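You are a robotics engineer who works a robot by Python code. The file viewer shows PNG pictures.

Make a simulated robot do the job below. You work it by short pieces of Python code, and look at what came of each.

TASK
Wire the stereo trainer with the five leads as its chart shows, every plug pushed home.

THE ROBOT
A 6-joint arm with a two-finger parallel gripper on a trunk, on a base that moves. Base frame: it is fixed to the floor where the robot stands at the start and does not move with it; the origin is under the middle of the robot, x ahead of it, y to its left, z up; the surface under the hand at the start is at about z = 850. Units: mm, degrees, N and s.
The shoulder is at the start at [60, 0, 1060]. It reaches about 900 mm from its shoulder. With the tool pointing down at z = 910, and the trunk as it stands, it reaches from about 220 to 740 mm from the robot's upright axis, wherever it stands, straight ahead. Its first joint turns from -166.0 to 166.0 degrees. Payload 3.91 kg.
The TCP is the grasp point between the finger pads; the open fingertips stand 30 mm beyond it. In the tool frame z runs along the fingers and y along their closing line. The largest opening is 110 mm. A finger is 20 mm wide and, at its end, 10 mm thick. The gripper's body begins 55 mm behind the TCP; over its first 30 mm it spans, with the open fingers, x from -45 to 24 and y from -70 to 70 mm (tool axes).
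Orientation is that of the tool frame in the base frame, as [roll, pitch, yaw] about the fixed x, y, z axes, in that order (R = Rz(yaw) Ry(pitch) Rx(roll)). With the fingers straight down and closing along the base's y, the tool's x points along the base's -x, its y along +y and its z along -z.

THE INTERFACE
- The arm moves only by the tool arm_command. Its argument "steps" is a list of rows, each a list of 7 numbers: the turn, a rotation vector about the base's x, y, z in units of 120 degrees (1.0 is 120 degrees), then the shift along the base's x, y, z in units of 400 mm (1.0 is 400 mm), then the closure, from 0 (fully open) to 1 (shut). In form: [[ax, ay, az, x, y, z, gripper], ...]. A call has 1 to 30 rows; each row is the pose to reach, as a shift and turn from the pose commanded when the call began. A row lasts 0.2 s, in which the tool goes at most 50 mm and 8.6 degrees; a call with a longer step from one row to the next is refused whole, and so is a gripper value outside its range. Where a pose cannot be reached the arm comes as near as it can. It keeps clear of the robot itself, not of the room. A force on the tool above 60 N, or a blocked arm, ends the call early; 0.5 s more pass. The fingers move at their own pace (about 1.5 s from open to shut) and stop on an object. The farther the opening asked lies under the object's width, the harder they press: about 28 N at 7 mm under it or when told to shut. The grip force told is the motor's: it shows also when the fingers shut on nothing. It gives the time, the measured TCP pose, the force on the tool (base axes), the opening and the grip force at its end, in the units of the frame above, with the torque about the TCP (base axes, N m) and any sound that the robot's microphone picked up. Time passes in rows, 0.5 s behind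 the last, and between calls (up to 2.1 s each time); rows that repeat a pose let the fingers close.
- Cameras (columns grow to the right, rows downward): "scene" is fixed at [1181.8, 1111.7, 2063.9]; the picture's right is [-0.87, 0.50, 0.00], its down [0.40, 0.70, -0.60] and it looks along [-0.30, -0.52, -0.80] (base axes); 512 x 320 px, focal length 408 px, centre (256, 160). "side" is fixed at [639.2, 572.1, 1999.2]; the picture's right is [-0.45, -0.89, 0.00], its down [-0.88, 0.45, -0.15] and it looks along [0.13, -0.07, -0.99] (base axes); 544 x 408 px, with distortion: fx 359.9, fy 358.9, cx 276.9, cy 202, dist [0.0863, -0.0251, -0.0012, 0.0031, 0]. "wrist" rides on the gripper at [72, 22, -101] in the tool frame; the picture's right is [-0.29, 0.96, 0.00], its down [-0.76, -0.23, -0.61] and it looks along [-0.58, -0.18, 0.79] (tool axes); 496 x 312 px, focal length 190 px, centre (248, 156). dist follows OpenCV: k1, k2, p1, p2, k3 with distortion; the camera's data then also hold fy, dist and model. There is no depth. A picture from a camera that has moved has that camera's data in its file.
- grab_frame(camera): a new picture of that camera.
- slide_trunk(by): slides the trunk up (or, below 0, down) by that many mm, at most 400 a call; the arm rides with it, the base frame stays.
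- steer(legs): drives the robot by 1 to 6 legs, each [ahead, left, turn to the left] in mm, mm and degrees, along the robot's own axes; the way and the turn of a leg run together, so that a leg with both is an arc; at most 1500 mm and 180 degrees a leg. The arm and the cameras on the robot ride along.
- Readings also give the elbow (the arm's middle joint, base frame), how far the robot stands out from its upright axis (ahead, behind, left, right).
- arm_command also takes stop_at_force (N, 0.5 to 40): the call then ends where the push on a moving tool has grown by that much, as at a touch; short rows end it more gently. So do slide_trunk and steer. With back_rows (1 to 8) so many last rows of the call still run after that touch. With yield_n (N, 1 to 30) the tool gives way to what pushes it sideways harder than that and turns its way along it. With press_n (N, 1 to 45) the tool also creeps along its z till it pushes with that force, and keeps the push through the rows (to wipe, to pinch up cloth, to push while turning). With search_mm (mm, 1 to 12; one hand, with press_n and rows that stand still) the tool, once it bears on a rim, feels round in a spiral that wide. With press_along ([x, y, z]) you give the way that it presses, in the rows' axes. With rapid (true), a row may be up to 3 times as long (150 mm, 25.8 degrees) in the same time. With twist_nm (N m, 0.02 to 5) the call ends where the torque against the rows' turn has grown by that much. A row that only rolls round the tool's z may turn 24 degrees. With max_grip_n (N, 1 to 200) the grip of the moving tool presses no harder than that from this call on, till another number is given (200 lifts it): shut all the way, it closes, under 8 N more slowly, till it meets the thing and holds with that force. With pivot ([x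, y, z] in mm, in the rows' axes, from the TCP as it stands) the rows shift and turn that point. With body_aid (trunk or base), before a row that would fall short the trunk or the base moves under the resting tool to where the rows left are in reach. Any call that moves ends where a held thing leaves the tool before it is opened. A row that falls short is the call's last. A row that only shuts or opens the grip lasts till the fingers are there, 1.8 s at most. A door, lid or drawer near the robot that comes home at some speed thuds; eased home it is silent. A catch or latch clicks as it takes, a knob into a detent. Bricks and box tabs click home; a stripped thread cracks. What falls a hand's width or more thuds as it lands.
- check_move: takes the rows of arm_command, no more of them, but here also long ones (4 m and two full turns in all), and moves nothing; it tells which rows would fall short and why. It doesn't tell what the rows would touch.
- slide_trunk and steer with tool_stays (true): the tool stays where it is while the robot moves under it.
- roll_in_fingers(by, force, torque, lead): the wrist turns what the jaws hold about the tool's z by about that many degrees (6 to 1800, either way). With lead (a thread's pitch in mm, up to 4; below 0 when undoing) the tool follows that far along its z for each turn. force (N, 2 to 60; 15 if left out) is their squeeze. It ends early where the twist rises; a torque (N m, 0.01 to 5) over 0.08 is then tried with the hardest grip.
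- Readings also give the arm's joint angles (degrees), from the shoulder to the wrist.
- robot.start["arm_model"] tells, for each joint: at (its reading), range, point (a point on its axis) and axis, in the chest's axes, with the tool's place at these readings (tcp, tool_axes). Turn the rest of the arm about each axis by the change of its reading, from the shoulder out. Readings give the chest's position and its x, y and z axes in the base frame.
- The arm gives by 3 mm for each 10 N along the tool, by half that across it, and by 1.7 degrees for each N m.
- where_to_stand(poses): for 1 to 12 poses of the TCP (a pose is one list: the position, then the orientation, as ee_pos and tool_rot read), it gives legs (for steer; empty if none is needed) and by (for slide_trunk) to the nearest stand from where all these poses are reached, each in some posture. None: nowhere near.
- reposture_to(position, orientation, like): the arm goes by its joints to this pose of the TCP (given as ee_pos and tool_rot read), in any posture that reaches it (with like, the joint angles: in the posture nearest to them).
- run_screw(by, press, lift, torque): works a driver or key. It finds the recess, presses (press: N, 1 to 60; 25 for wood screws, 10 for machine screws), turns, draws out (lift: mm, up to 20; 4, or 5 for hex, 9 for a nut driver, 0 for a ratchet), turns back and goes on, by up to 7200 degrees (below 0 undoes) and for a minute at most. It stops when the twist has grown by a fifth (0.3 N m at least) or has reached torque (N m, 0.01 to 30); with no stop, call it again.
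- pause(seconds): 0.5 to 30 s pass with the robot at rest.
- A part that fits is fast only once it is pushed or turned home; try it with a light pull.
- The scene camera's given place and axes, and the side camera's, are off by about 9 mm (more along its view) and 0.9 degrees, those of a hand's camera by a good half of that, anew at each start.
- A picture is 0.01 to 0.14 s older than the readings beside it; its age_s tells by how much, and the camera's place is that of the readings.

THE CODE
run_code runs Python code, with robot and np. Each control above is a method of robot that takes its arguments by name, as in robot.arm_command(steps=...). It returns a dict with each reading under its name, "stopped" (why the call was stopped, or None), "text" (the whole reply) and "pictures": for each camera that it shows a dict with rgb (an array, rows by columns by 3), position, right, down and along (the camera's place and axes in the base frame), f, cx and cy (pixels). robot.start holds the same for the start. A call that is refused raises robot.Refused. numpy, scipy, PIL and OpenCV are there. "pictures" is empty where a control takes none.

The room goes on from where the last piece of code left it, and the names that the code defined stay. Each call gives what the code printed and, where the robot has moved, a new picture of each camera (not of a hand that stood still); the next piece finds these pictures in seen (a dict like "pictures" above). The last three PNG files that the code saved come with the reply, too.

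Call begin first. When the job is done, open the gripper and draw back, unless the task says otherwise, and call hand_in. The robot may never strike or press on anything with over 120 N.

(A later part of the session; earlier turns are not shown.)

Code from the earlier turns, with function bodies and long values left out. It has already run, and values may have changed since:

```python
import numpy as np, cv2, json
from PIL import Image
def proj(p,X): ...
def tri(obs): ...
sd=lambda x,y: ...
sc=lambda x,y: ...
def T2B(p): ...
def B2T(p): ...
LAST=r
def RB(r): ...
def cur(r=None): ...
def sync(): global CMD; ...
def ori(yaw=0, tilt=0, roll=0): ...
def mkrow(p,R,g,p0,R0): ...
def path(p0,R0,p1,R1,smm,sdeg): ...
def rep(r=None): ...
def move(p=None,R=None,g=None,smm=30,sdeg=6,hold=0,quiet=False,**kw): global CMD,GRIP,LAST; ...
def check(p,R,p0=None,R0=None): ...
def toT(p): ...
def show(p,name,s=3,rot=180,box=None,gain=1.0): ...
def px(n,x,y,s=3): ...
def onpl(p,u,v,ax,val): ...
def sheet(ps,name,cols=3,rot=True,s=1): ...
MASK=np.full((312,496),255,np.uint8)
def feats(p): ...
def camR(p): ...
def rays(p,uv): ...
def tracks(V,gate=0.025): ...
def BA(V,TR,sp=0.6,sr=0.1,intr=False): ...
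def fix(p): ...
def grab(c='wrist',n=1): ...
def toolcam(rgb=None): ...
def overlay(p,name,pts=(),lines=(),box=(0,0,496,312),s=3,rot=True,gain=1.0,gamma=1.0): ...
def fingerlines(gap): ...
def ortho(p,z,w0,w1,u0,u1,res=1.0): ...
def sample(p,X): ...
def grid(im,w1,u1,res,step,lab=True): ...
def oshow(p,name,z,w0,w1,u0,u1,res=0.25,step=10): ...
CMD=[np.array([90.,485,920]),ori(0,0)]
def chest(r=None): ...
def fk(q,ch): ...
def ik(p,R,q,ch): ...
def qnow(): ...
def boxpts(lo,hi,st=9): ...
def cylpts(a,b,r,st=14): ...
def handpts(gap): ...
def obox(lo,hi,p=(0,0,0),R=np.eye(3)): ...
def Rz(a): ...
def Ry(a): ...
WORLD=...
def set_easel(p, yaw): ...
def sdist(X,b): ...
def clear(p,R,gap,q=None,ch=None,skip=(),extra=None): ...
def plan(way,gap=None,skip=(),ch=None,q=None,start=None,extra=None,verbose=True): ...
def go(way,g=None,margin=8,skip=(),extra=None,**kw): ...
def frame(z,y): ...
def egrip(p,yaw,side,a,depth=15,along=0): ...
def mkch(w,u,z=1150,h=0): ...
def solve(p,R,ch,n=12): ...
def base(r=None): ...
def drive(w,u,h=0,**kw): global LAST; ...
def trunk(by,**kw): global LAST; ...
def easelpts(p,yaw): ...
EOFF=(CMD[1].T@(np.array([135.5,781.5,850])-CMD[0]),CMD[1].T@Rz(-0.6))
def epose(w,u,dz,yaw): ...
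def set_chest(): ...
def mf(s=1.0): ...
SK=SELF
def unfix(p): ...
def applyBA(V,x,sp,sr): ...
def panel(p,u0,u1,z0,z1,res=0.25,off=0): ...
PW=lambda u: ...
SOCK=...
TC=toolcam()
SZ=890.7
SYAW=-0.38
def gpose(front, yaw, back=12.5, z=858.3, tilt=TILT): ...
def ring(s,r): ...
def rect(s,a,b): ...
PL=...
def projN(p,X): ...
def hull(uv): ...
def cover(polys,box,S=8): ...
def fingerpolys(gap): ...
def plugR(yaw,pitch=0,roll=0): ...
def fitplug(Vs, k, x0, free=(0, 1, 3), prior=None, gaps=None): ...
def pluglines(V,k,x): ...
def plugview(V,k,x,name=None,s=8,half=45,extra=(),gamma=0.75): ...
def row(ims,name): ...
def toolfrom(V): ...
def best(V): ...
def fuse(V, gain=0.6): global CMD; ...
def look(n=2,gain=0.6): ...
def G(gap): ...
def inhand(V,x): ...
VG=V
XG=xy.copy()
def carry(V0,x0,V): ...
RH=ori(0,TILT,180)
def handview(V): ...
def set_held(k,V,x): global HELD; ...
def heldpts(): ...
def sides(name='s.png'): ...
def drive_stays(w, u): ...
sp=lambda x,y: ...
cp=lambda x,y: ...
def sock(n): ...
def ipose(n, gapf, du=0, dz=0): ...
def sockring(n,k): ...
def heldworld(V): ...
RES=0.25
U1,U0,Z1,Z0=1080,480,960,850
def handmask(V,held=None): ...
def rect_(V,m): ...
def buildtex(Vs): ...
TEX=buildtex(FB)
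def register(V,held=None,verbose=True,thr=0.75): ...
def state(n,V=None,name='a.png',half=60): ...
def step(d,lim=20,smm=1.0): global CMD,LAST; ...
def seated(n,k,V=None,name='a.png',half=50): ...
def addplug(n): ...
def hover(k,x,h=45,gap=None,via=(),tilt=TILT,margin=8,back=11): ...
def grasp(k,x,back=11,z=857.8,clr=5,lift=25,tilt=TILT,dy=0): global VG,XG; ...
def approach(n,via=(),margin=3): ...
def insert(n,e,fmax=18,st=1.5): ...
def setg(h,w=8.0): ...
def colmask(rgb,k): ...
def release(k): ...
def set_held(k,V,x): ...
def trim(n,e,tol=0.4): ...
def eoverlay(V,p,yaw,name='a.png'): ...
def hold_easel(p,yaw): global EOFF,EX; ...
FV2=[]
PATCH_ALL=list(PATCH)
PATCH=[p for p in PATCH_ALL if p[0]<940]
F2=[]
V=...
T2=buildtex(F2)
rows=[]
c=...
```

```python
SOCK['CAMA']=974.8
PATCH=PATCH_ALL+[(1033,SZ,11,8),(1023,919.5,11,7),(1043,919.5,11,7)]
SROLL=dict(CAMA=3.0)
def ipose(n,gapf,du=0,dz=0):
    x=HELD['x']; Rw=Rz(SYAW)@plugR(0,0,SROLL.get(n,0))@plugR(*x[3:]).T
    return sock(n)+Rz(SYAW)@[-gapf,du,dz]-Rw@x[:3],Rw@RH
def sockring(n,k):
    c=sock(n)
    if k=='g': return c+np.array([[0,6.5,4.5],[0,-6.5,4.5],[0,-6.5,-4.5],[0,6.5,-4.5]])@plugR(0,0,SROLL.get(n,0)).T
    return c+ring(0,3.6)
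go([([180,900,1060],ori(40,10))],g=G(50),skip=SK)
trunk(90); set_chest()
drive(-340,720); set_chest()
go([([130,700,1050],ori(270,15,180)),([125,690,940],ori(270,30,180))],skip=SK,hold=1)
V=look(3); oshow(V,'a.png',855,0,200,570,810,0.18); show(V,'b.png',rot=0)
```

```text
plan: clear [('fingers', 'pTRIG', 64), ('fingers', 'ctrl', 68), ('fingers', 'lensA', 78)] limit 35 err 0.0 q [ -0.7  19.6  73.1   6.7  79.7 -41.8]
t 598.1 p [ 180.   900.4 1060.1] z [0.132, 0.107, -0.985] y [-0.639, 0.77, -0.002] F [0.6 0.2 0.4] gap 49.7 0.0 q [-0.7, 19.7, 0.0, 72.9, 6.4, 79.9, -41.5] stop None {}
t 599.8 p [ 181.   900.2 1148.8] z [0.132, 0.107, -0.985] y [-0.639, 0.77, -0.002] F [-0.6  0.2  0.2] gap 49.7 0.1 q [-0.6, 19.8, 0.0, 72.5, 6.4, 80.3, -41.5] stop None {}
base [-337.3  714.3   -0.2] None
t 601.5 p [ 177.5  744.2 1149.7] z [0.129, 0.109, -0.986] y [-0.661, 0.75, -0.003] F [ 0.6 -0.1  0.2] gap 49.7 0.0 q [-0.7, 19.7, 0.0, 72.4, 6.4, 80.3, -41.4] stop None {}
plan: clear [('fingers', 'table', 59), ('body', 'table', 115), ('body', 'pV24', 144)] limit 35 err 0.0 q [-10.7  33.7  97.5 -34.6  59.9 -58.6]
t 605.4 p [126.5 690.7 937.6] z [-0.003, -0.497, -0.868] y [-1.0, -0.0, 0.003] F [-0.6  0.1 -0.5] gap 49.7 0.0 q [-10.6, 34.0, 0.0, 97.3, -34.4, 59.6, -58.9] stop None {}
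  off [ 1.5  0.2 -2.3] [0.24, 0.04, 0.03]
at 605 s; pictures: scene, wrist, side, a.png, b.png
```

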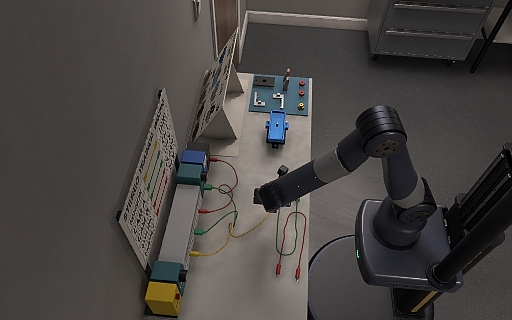

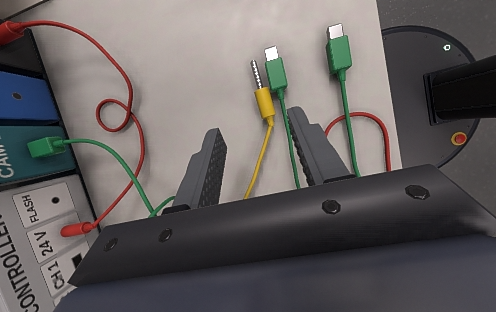

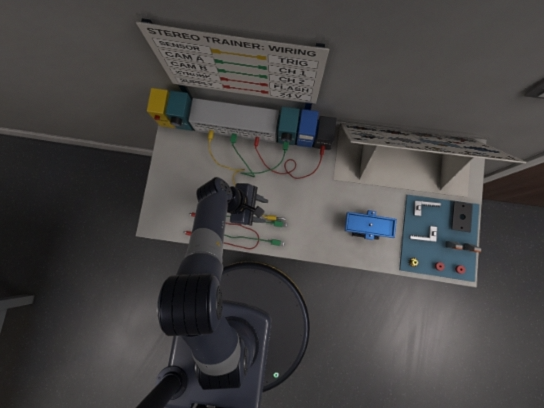

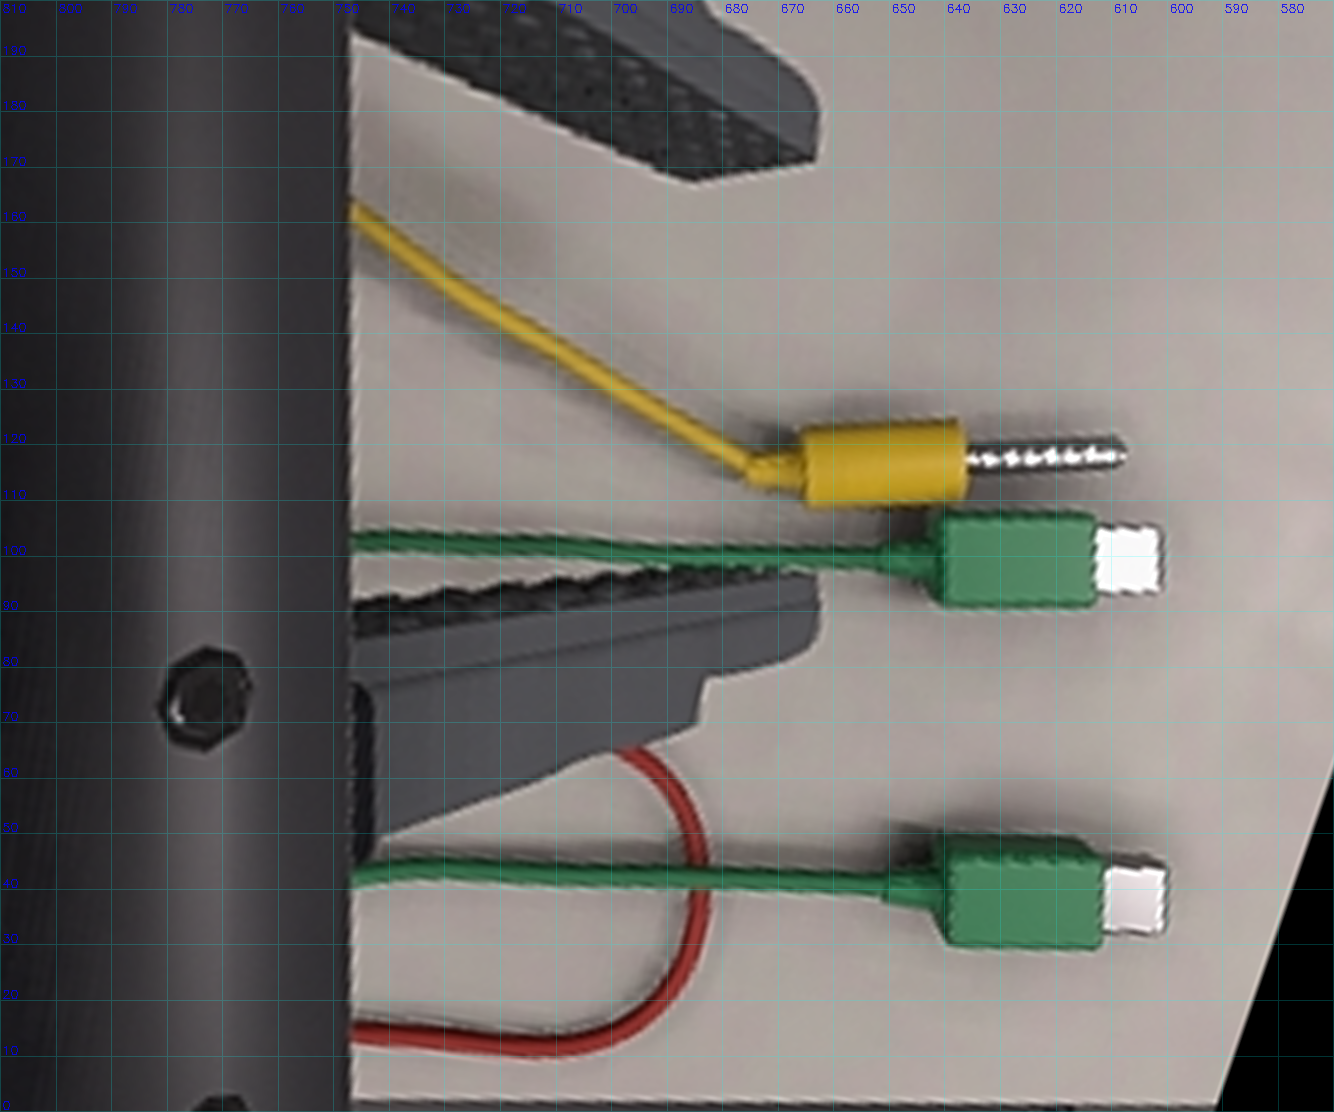

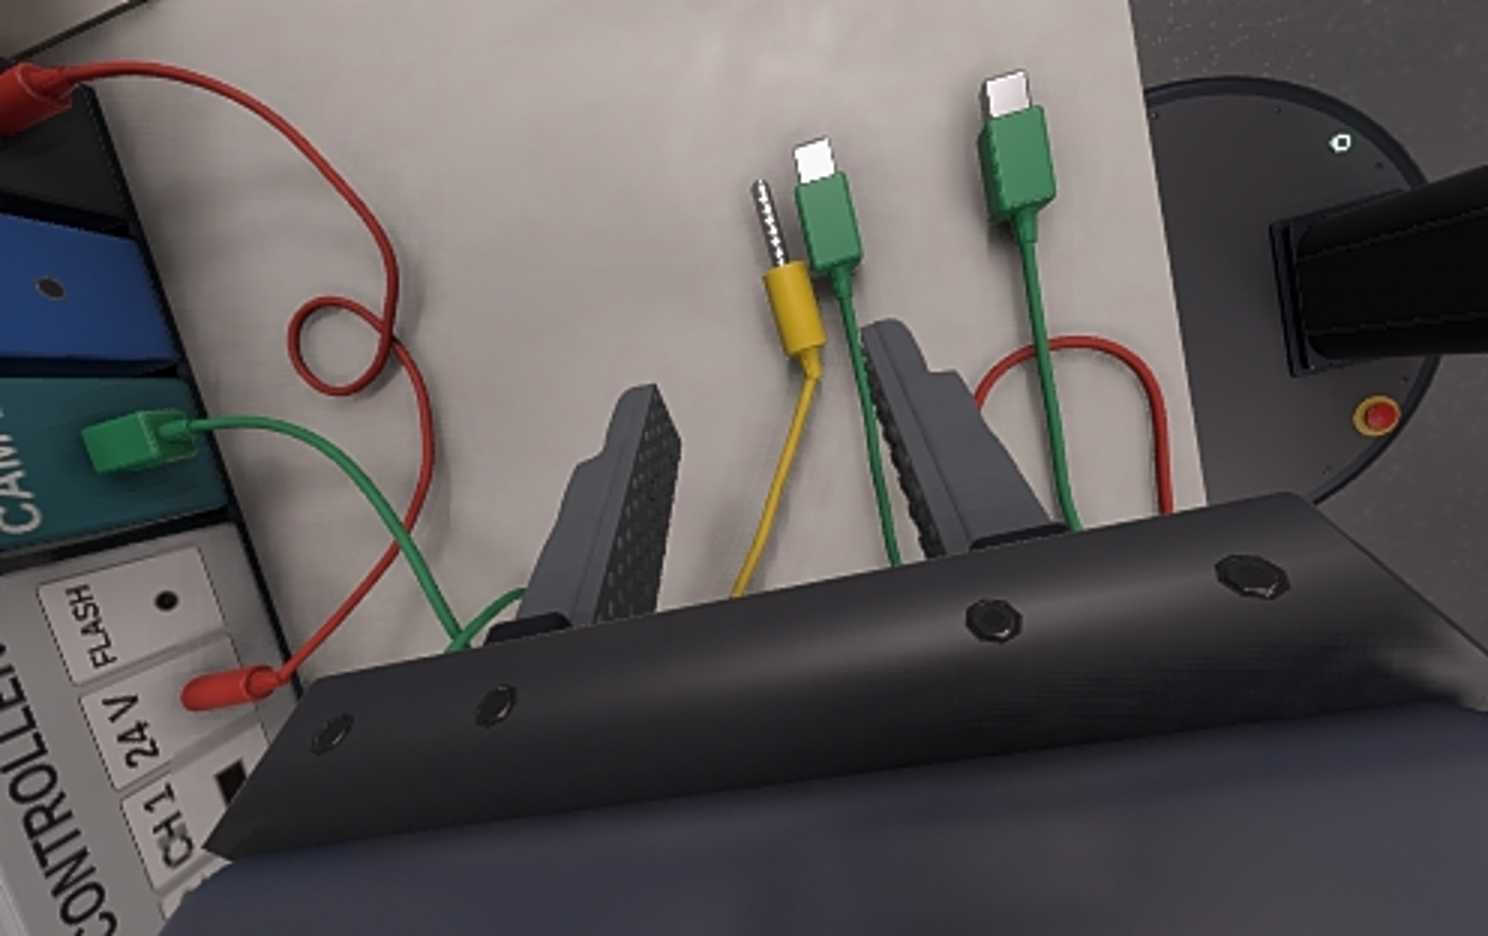

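```python
x,c=fitplug([V],'y',[117,637,857,273]); print(x,c)
def rel(x,along,left,dz=0,back=12,z=858.2):
    p,R=gpose(x[:2],x[3],back=back,z=z); return p+Rz(x[3])@[along,left,dz],R
go([rel(x,-38,26,25)],skip=SK,hold=2,smm=10)
V=look(); x,c=fitplug([V],'y',x); print(x,c)
move(*rel(x,-38,26,12),smm=6,quiet=True)
move(*rel(x,-38,26,0),smm=2,hold=2,stop_at_force=4)
V=look(gain=0); show(V,'a.png',rot=0,box=(150,20,400,220),s=5)
```

```text
[116.5 637.7 857.  271.5   0.    0. ] 6.879795074462891
plan: clear [('fingers', 'table', 27), ('body', 'table', 69), ('wrist', 'table', 105)] limit 52 err 0.0 q [-16.6  42.8  94.2 -44.   63.4 -47.4]
t 607.5 p [140.8 708.3 907.7] z [0.015, -0.643, -0.766] y [-1.0, -0.023, -0.0] F [-1.1  0.2  1. ] gap 49.7 0.1 q [-16.4, 42.6, 0.0, 94.1, -43.9, 63.5, -47.6] stop None {'mean force': [0.1, 0.04, 0.08]}
  off [ 1.1 -0.2  1.8] [0.01, -0.03, -0.19]
[117.2 637.9 857.  271.    0.    0. ] 13.861242294311523
t 610.4 p [140.9 708.  882.9] z [0.009, -0.644, -0.765] y [-1.0, -0.014, 0.0] F [0.1 0.1 0.4] gap 49.7 0.0 q [-16.4, 46.1, 0.0, 93.9, -44.8, 61.5, -44.8] stop None {'mean force': [0.1, 0.19, 0.22]}
  off [-0.7 -1.2  1.9] [-0.04, -0.01, -0.18]
at 610 s; pictures: scene, wrist, side, a.png
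```

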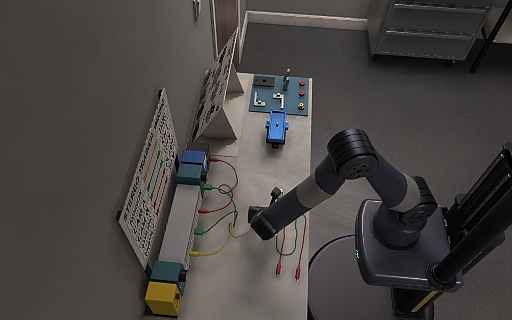

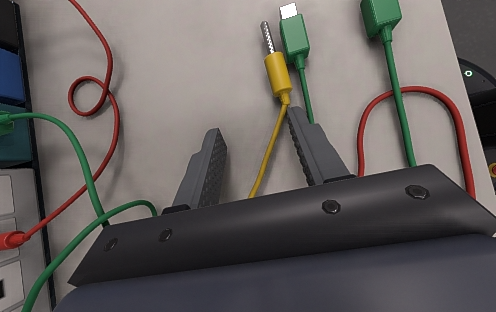

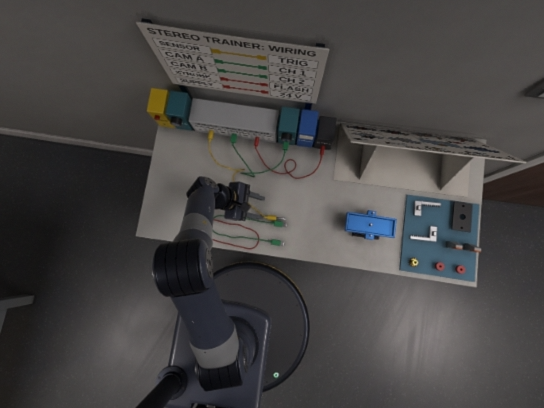

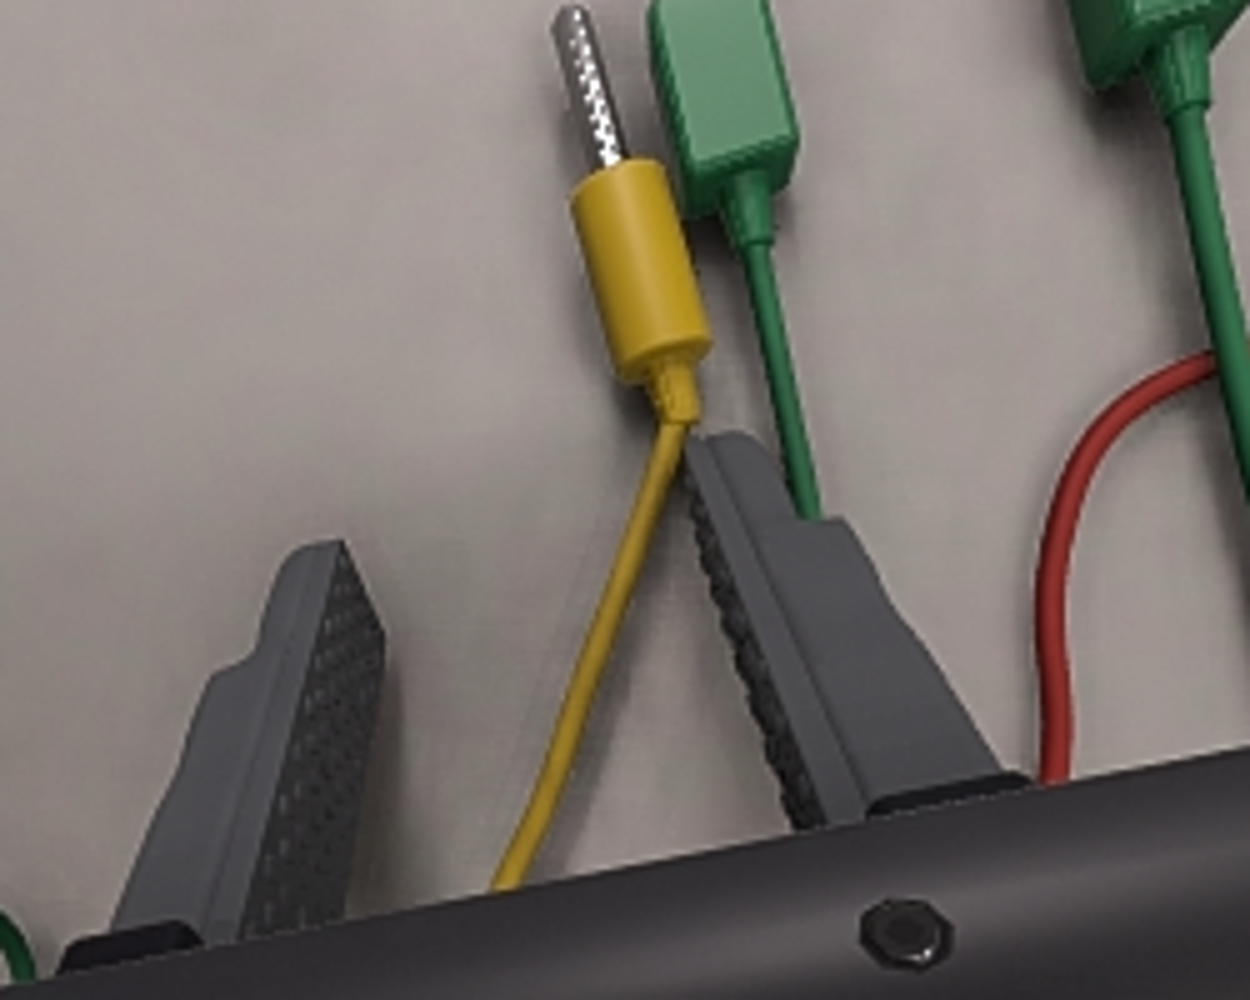

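```python
fuse(V,0.7)
move(*rel(x,-38,26,0),smm=2,quiet=True,stop_at_force=4)
move(*rel(x,-34,16,0),smm=2,stop_at_force=4)
move(*rel(x,0,16,0),smm=2.5,hold=1,stop_at_force=4)
V=look(gain=0.4); x2,c=fitplug([V],'y',x); print(x2,c,RH@inhand(V,x2)[0]); show(V,'a.png',rot=0,box=(150,20,400,220),s=5)
```

```text
t 612.4 p [131.  703.5 880.7] z [0.014, -0.644, -0.765] y [-1.0, -0.023, 0.001] F [-0.7 -0.6 -0.3] gap 49.7 0.0 q [-16.4, 45.2, 0.0, 96.3, -45.7, 60.3, -43.9] stop None {}
t 615.6 p [132.  670.  878.1] z [0.014, -0.644, -0.765] y [-1.0, -0.023, 0.001] F [-0.1  0.2  0.1] gap 49.7 0.0 q [-11.8, 44.7, 0.0, 97.9, -48.6, 57.5, -45.2] stop None {}
  off [-0.8  0.  -2. ] [-0.09, 0.08, 0.38]
[117.6 637.4 857.  272.4   0.    0. ] 8.22056770324707 [ 31.7 -15.1 -22.3]
at 616 s; pictures: scene, wrist, side, a.png
```

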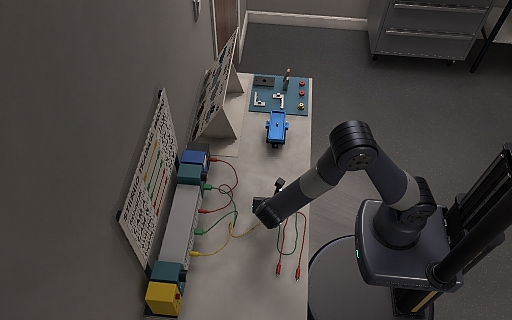

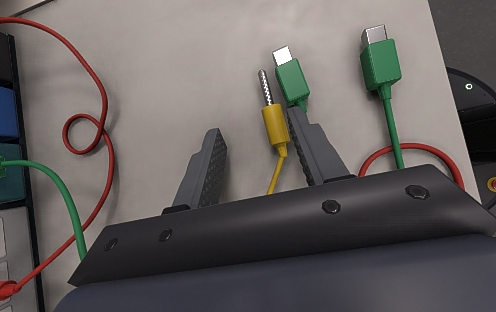

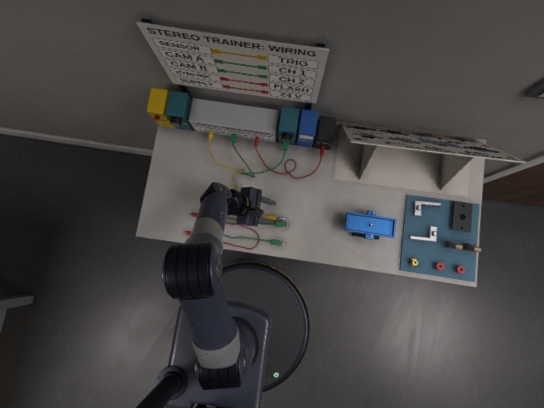

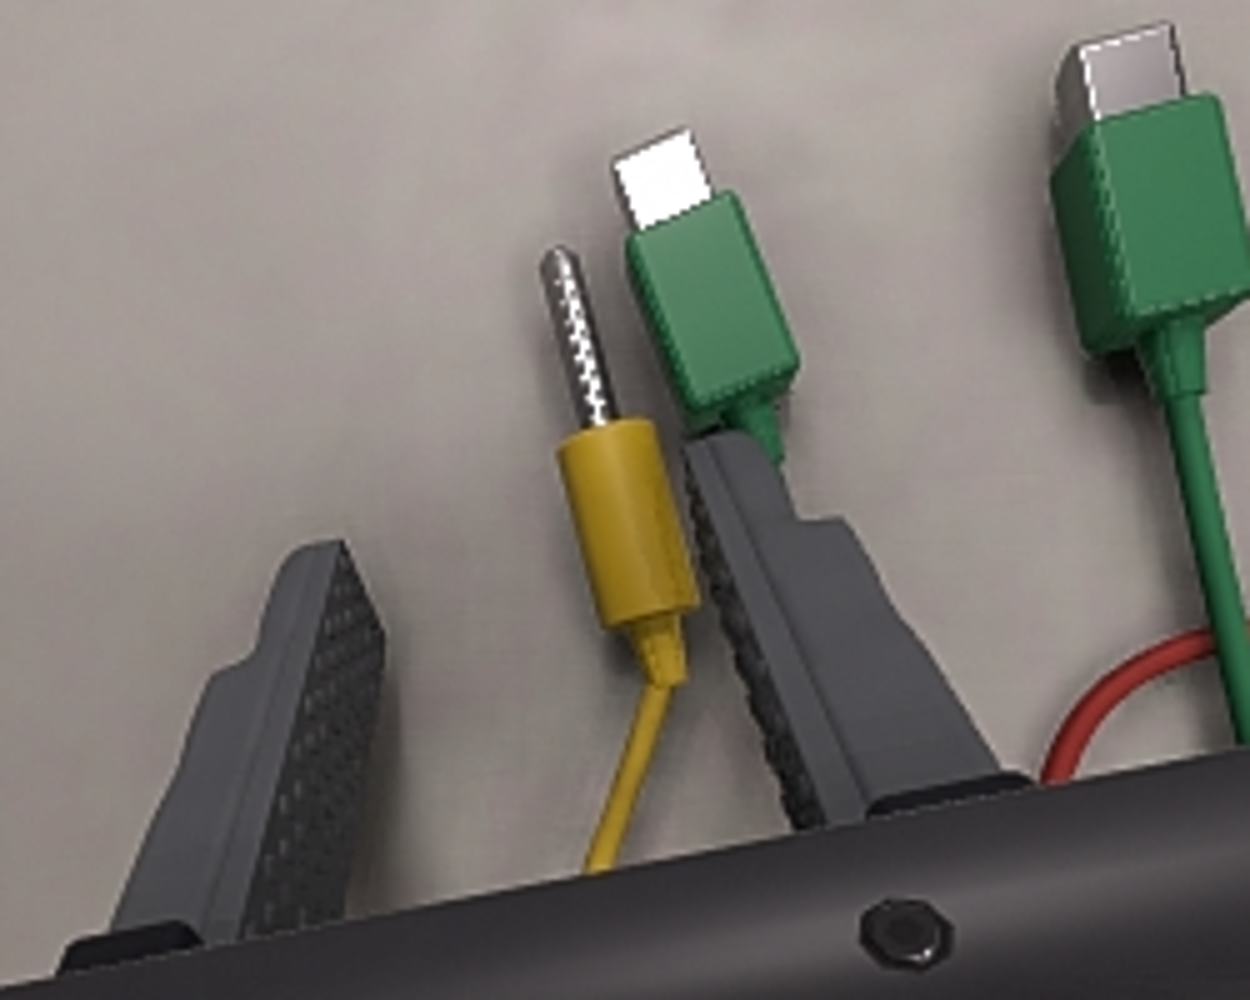

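```python
d=-(Rz(x[3])@[0,1,0]); rows=[]
for i in range(1,9):
    rows.append(mkrow(CMD[0]+d*14.5*min(1,(i+0.7)/8),CMD[1],G(49.7-(49.7-19)*i/8),*CMD))
LAST=robot.arm_command(steps=rows); CMD[0]=CMD[0]+d*14.5; GRIP=G(19); rep()
def clamp(k,x,lift=25):
    global VG,XG
    V0=look(gain=0); x,c=fitplug([V0],k,x); a=plugview(V0,k,x,s=6)
    move(g=1.0,hold=6)
    VG=look(gain=0); XG=x.copy(); XG[3]=np.degrees(np.arctan2(VG['pose'][1][1,2],VG['pose'][1][0,2]))
    zs=[V0['pose'][0][2],VG['pose'][0][2],CMD[0][2]]; XG[2]=850+PL[k]['h']+VG['pose'][0][2]-np.mean(zs); print('  z',np.array(zs))
    xh=set_held(k,VG,XG); b=plugview(handview(VG),k,xh,s=6)
    move(CMD[0]+[0,0,lift],smm=5,hold=1); V=look(); row([a,b,plugview(handview(V),k,xh,s=6)],'a.png')
clamp('y',x2)
sides('b.png');
```

```text
t 617.4 p [117.4 669.5 880.7] z [0.019, -0.645, -0.764] y [-1.0, -0.024, -0.004] F [-0.1 -0.8  0.2] gap 18.7 0.2 q [-12.2, 43.4, 0.0, 100.7, -49.4, 56.7, -43.3] stop None {}
  off [-0.4  0.3  1.2] [-0.22, -0.28, 0.2]
t 619.2 p [117.3 669.  880.8] z [0.016, -0.641, -0.767] y [-1.0, -0.021, -0.003] F [-0.2  0.8  2.5] gap 13.5 28.3 q [-12.0, 43.2, 0.0, 100.8, -49.1, 56.4, -43.7] stop None {'mean force': [0.64, 0.08, 1.22]}
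  off [-0.3 -1.3  1.1] [0.14, -0.2, 0.18]
  z [881.6 881.5 880.4]
held [ 31.8   0.9 -24.1   0.    0.    0. ] 4.4
t 620.5 p [118.3 669.8 904.3] z [0.014, -0.639, -0.769] y [-1.0, -0.02, -0.001] F [-0.8  0.3 -0.3] gap 13.4 28.2 q [-11.9, 39.6, 0.0, 100.8, -47.4, 58.6, -47.0] stop None {}
  off [-0.6 -0.9 -0.1] [0.33, -0.13, 0.12]
at 621 s; pictures: scene, wrist, side, a.png, b.png
```

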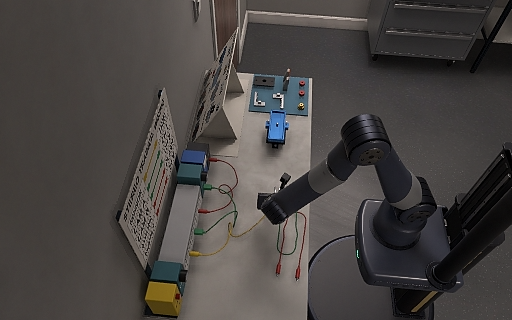

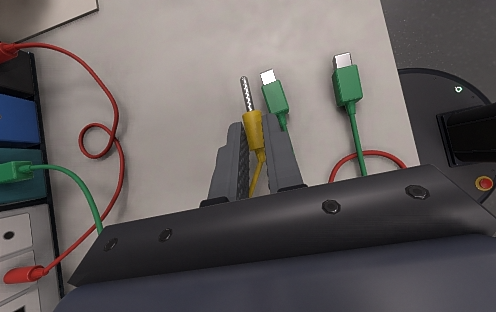

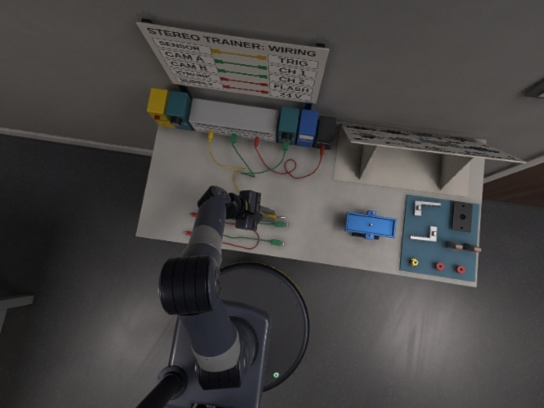

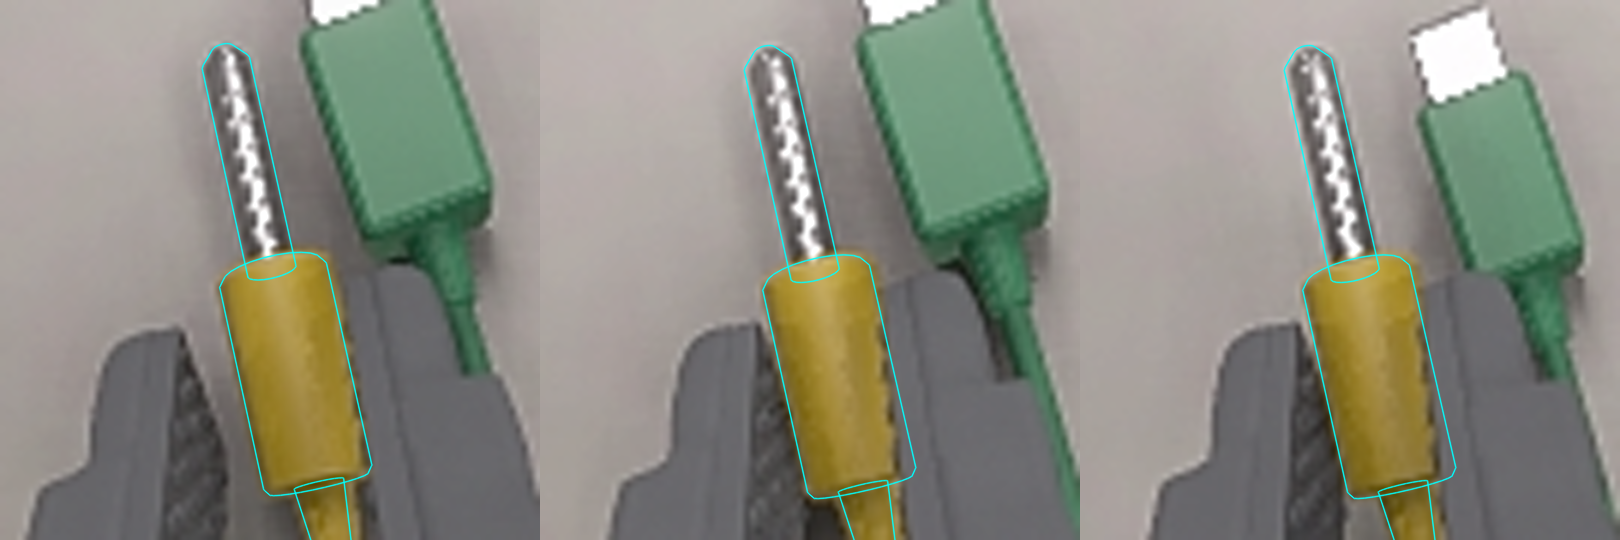

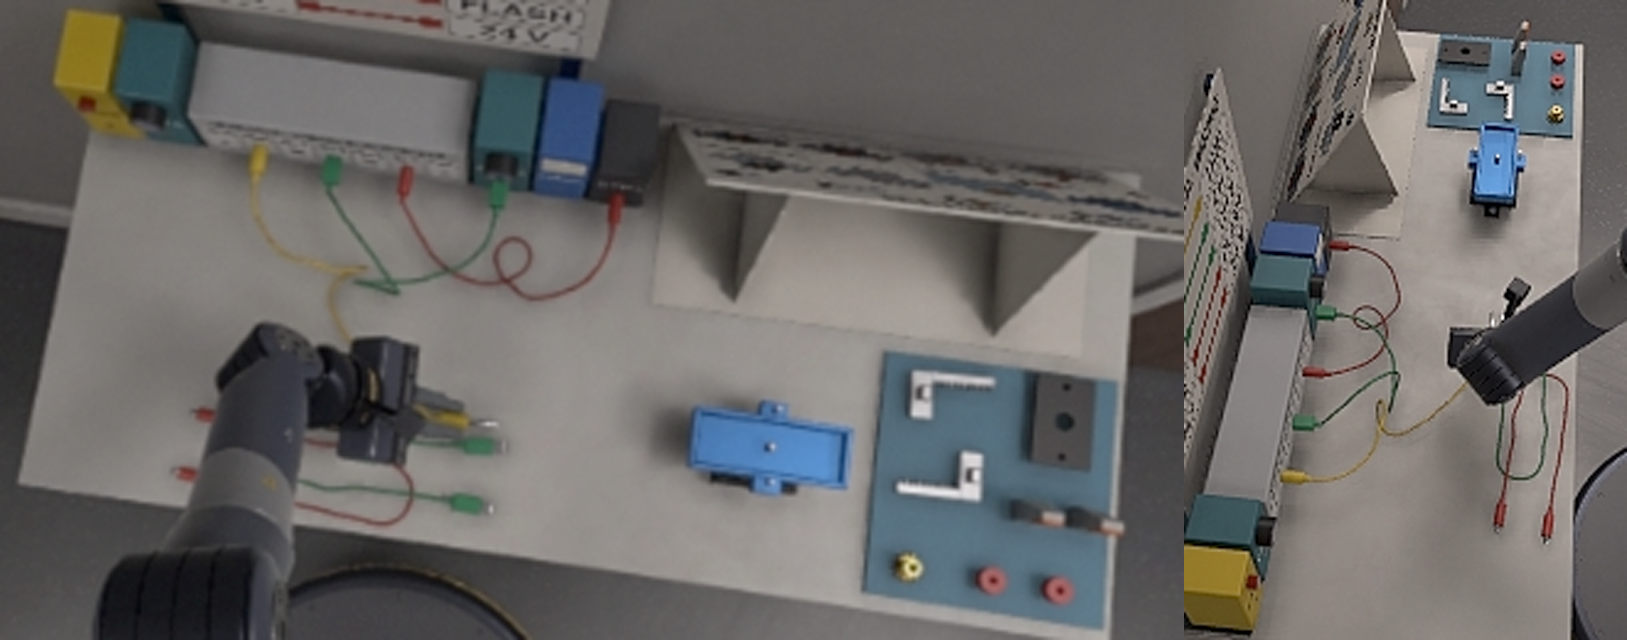

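```python
go([([100,720,1000],ori(280,40,180)),([90,850,1030],ori(300,40,180))],skip=SK,extra=heldpts(),smm=12,sdeg=3.5)
drive_stays(-340,880)
sides('b.png')
e=approach('SENSOR',via=[([150,990,1040],ori(335,40,180)),([250,1035,1000],ori(358,40,180))])
sides('c.png');
```

```text
plan: clear [('held', 'table', 37), ('fingers', 'table', 38), ('body', 'table', 80)] limit 43 err 0.3 q [-39.5  23.7  97.6 -41.8  72.  -62.3]
t 625.9 p [  89.   849.5 1031.6] z [0.317, -0.559, -0.766] y [-0.867, -0.499, 0.005] F [-0.2 -0.3 -0.5] gap 13.4 27.9 q [-39.3, 23.7, 0.0, 97.6, -41.8, 72.2, -62.7] stop None {}
drive check 40.881706028752504 0.0797321357651878 264.054202840935 [-15.1  13.6 111.1 -49.3  55.  -75.6]
base [-340.9  884.7   -0.3] None
t 629.9 p [  89.   849.7 1031.3] z [0.317, -0.559, -0.766] y [-0.867, -0.499, 0.005] F [-0.2  0.7 -0.2] gap 13.4 28.4 q [-15.0, 13.7, 0.0, 111.0, -49.2, 55.3, -75.9] stop None {}
plan: clear [('held', 'left', 7), ('held', 'table', 34), ('fingers', 'table', 35)] limit 41 err 0.3 q [ -18.9   45.8   86.1  -51.8   15.6 -114.3]
t 637.4 p [ 296.8 1033.9  911.5] z [0.645, -0.011, -0.764] y [-0.011, -1.0, 0.005] F [ 0.1 -0.3 -0.6] gap 13.4 27.8 q [-19.0, 46.0, 0.0, 86.1, -53.8, 15.6, -112.2] stop None {'mean force': [0.36, -0.05, -0.13]}
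  off [ 1.2  0.6 -1.3] [-0.27, -0.19, -0.23]
  reg n 3 px 0.08 shift [0.65, -0.07, 1.01] rot [-0.03, -0.03, 0.05] sd [0.36, 0.31, 0.39]
  tip-socket [-6.07, 1.17, -0.84] front gap 36.07 ang [-0.17, 0.22, -0.31]
  off [ 1.5 -1.1 -0.6] [0.24, -0.1, 0.33]
  reg n 4 px 0.06 shift [-0.19, 0.59, 1.1] rot [-0.03, -0.03, 0.06] sd [0.31, 0.31, 0.28]
  tip-socket [-2.81, 0.09, 0.28] front gap 32.81 ang [0.39, 0.13, 0.21]
at 638 s; pictures: scene, wrist, side, b.png, a.png, c.png
```

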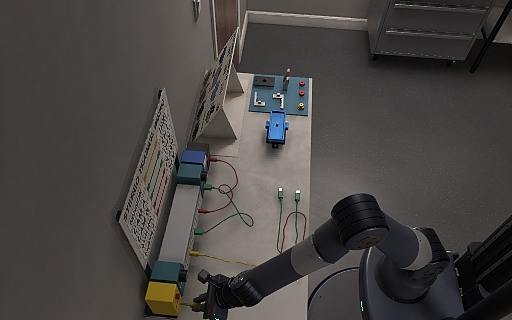

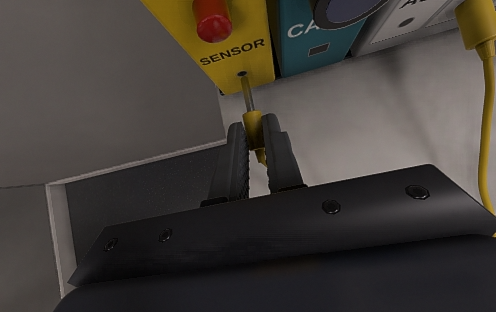

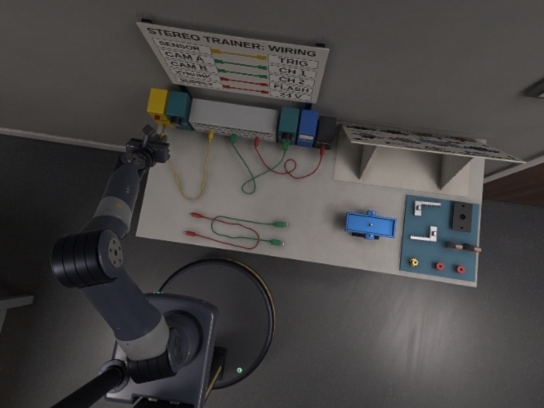

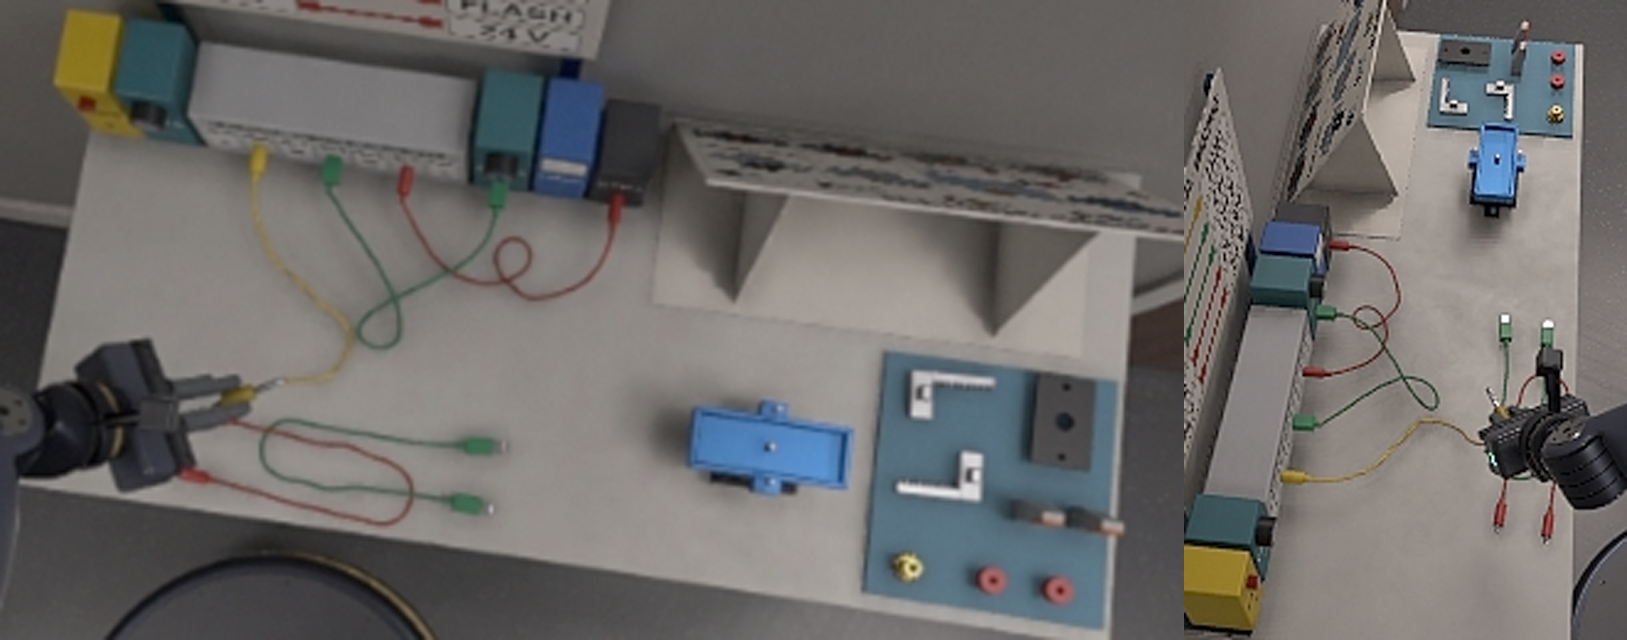

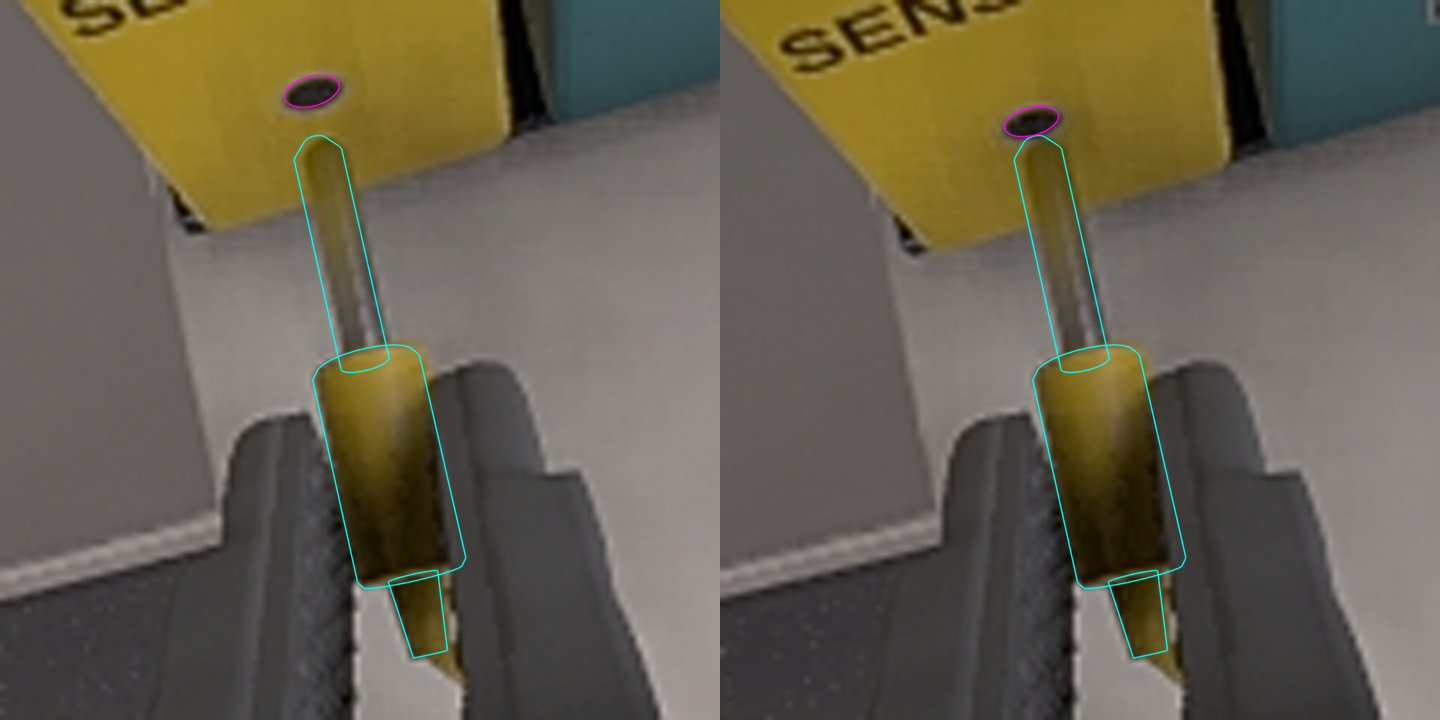

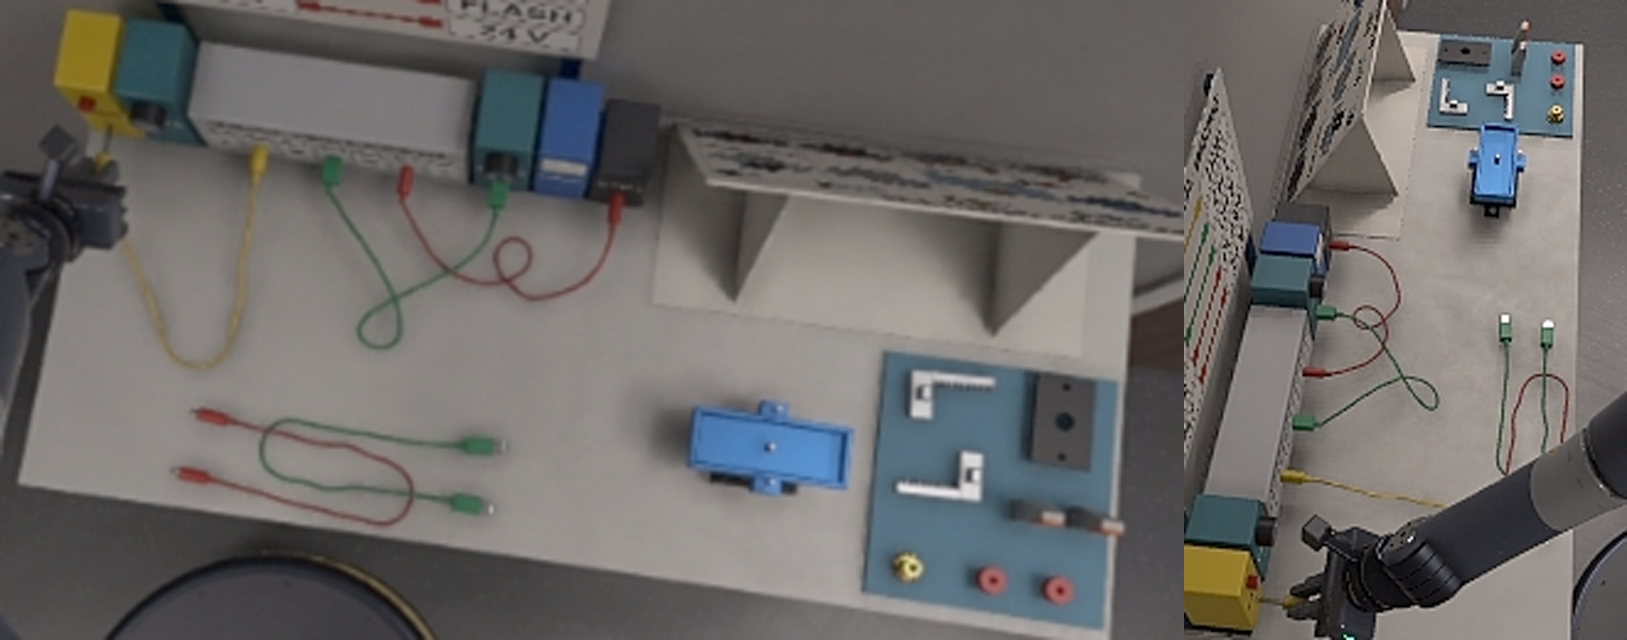

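```python
WORLD['lamp']=obox([347,1022,940],[368,1044,966])
snap,e2=insert('SENSOR',e,fmax=19)
if snap:
    release('y'); addplug('SENSOR'); seated('SENSOR','y',None,'b.png'); sides('c.png')
```

```text
p [ 301.  1033.3  913.8] F [-0.2 -0.3 -0.2] T [-0.02, -0.01, -0.01]  []
  p [ 304.3 1032.7  912.6] F [-0.6 -0.1 -0.3] T [-0.04, 0.02, 0.02]  []
  p [ 305.6 1032.5  913.2] F [-0.8  1.2  0.7] T [0.04, 0.04, 0.06]  []
  p [ 308.2 1033.8  913.5] F [-0.6  0.9  0.2] T [0.04, 0.01, 0.03]  []
  p [ 310.8 1032.1  914. ] F [-0.4  0.8 -0.6] T [-0.01, 0.01, 0.03]  []
  p [ 313.6 1032.7  913.4] F [-2.5  0.4 -0.2] T [-0.01, 0.04, 0.04]  []
  p [ 316.6 1032.7  914. ] F [-2.8  0.7 -0.1] T [0.02, 0.06, 0.0]  []
  p [ 317.5 1033.   912. ] F [-3.4  0.5 -0.2] T [-0.0, 0.09, -0.02]  []
  p [ 321.1 1033.5  913.1] F [-4.   0.4  0.1] T [0.02, 0.11, 0.01]  []
  p [ 321.5 1032.7  913.9] F [-6.7  0.6  1.1] T [-0.02, 0.08, 0.0]  []
  p [ 322.8 1033.2  913.6] F [-9.7  0.3  1. ] T [0.02, 0.18, 0.0]  []
  p [ 325.9 1032.9  913.5] F [-9.5  0.4  0.7] T [-0.01, 0.16, 0.0]  []
  p [ 327.  1033.7  912.9] F [-8.8 -0.1  0.6] T [0.03, 0.15, 0.02]  []
  p [ 331.4 1032.9  913.3] F [-8.7 -0.8  0.5] T [-0.0, 0.18, 0.0]  []
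  p [ 333.5 1032.3  913.6] F [-9.9 -0.4  0.1] T [-0.0, 0.19, 0.01]  ['heard: snap']
  p [ 333.5 1032.3  913.7] F [-14.4  -0.2   0.8] T [-0.04, 0.23, -0.02]  []
  p [ 333.7 1032.3  913.9] F [-18.4  -0.9   1.4] T [-0.02, 0.29, 0.06]  []
  p [ 333.8 1032.4  913.9] F [-20.2  -0.4   1.7] T [-0.0, 0.34, 0.01]  []
  snap True depth 31.2 of 30
  off [-7.8 -0.3 -0.4] [-0.12, 0.94, 0.24]
register: too few 0
  tip-socket [30.43, 0.14, -1.11] front gap -0.43 ang [0.24, -0.94, -0.12]
  p [ 333.7 1032.3  913.6] F [-6.7 -0.1 -1.5] T [0.0, 0.19, 0.05]  []
  p [ 333.6 1032.2  913.4] F [-2.4  0.3 -2.5] T [0.0, 0.14, -0.02]  []
  off [ 1.6  1.  -0.4] [0.11, -0.08, 0.28]
t 670.3 p [ 294.1 1032.9  954.3] z [0.644, -0.001, -0.765] y [-0.002, -1.0, -0.001] F [ 0.2 -0.2  0.8] gap 20.5 0.2 q [-18.8, 40.8, 0.0, 86.0, -39.8, 18.8, -127.1] stop None {}
  off [-0.5 -0.8 -0. ] [0.04, 0.02, 0.07]
  reg n 5 px 0.15 shift [-0.66, 0.79, 1.45] rot [-0.04, -0.05, 0.07] sd [0.37, 0.39, 0.33]
  seat SENSOR gap -19.39 du -0.79 cost 243.9
at 670 s; pictures: scene, wrist, side, a.png, b.png, c.png
```

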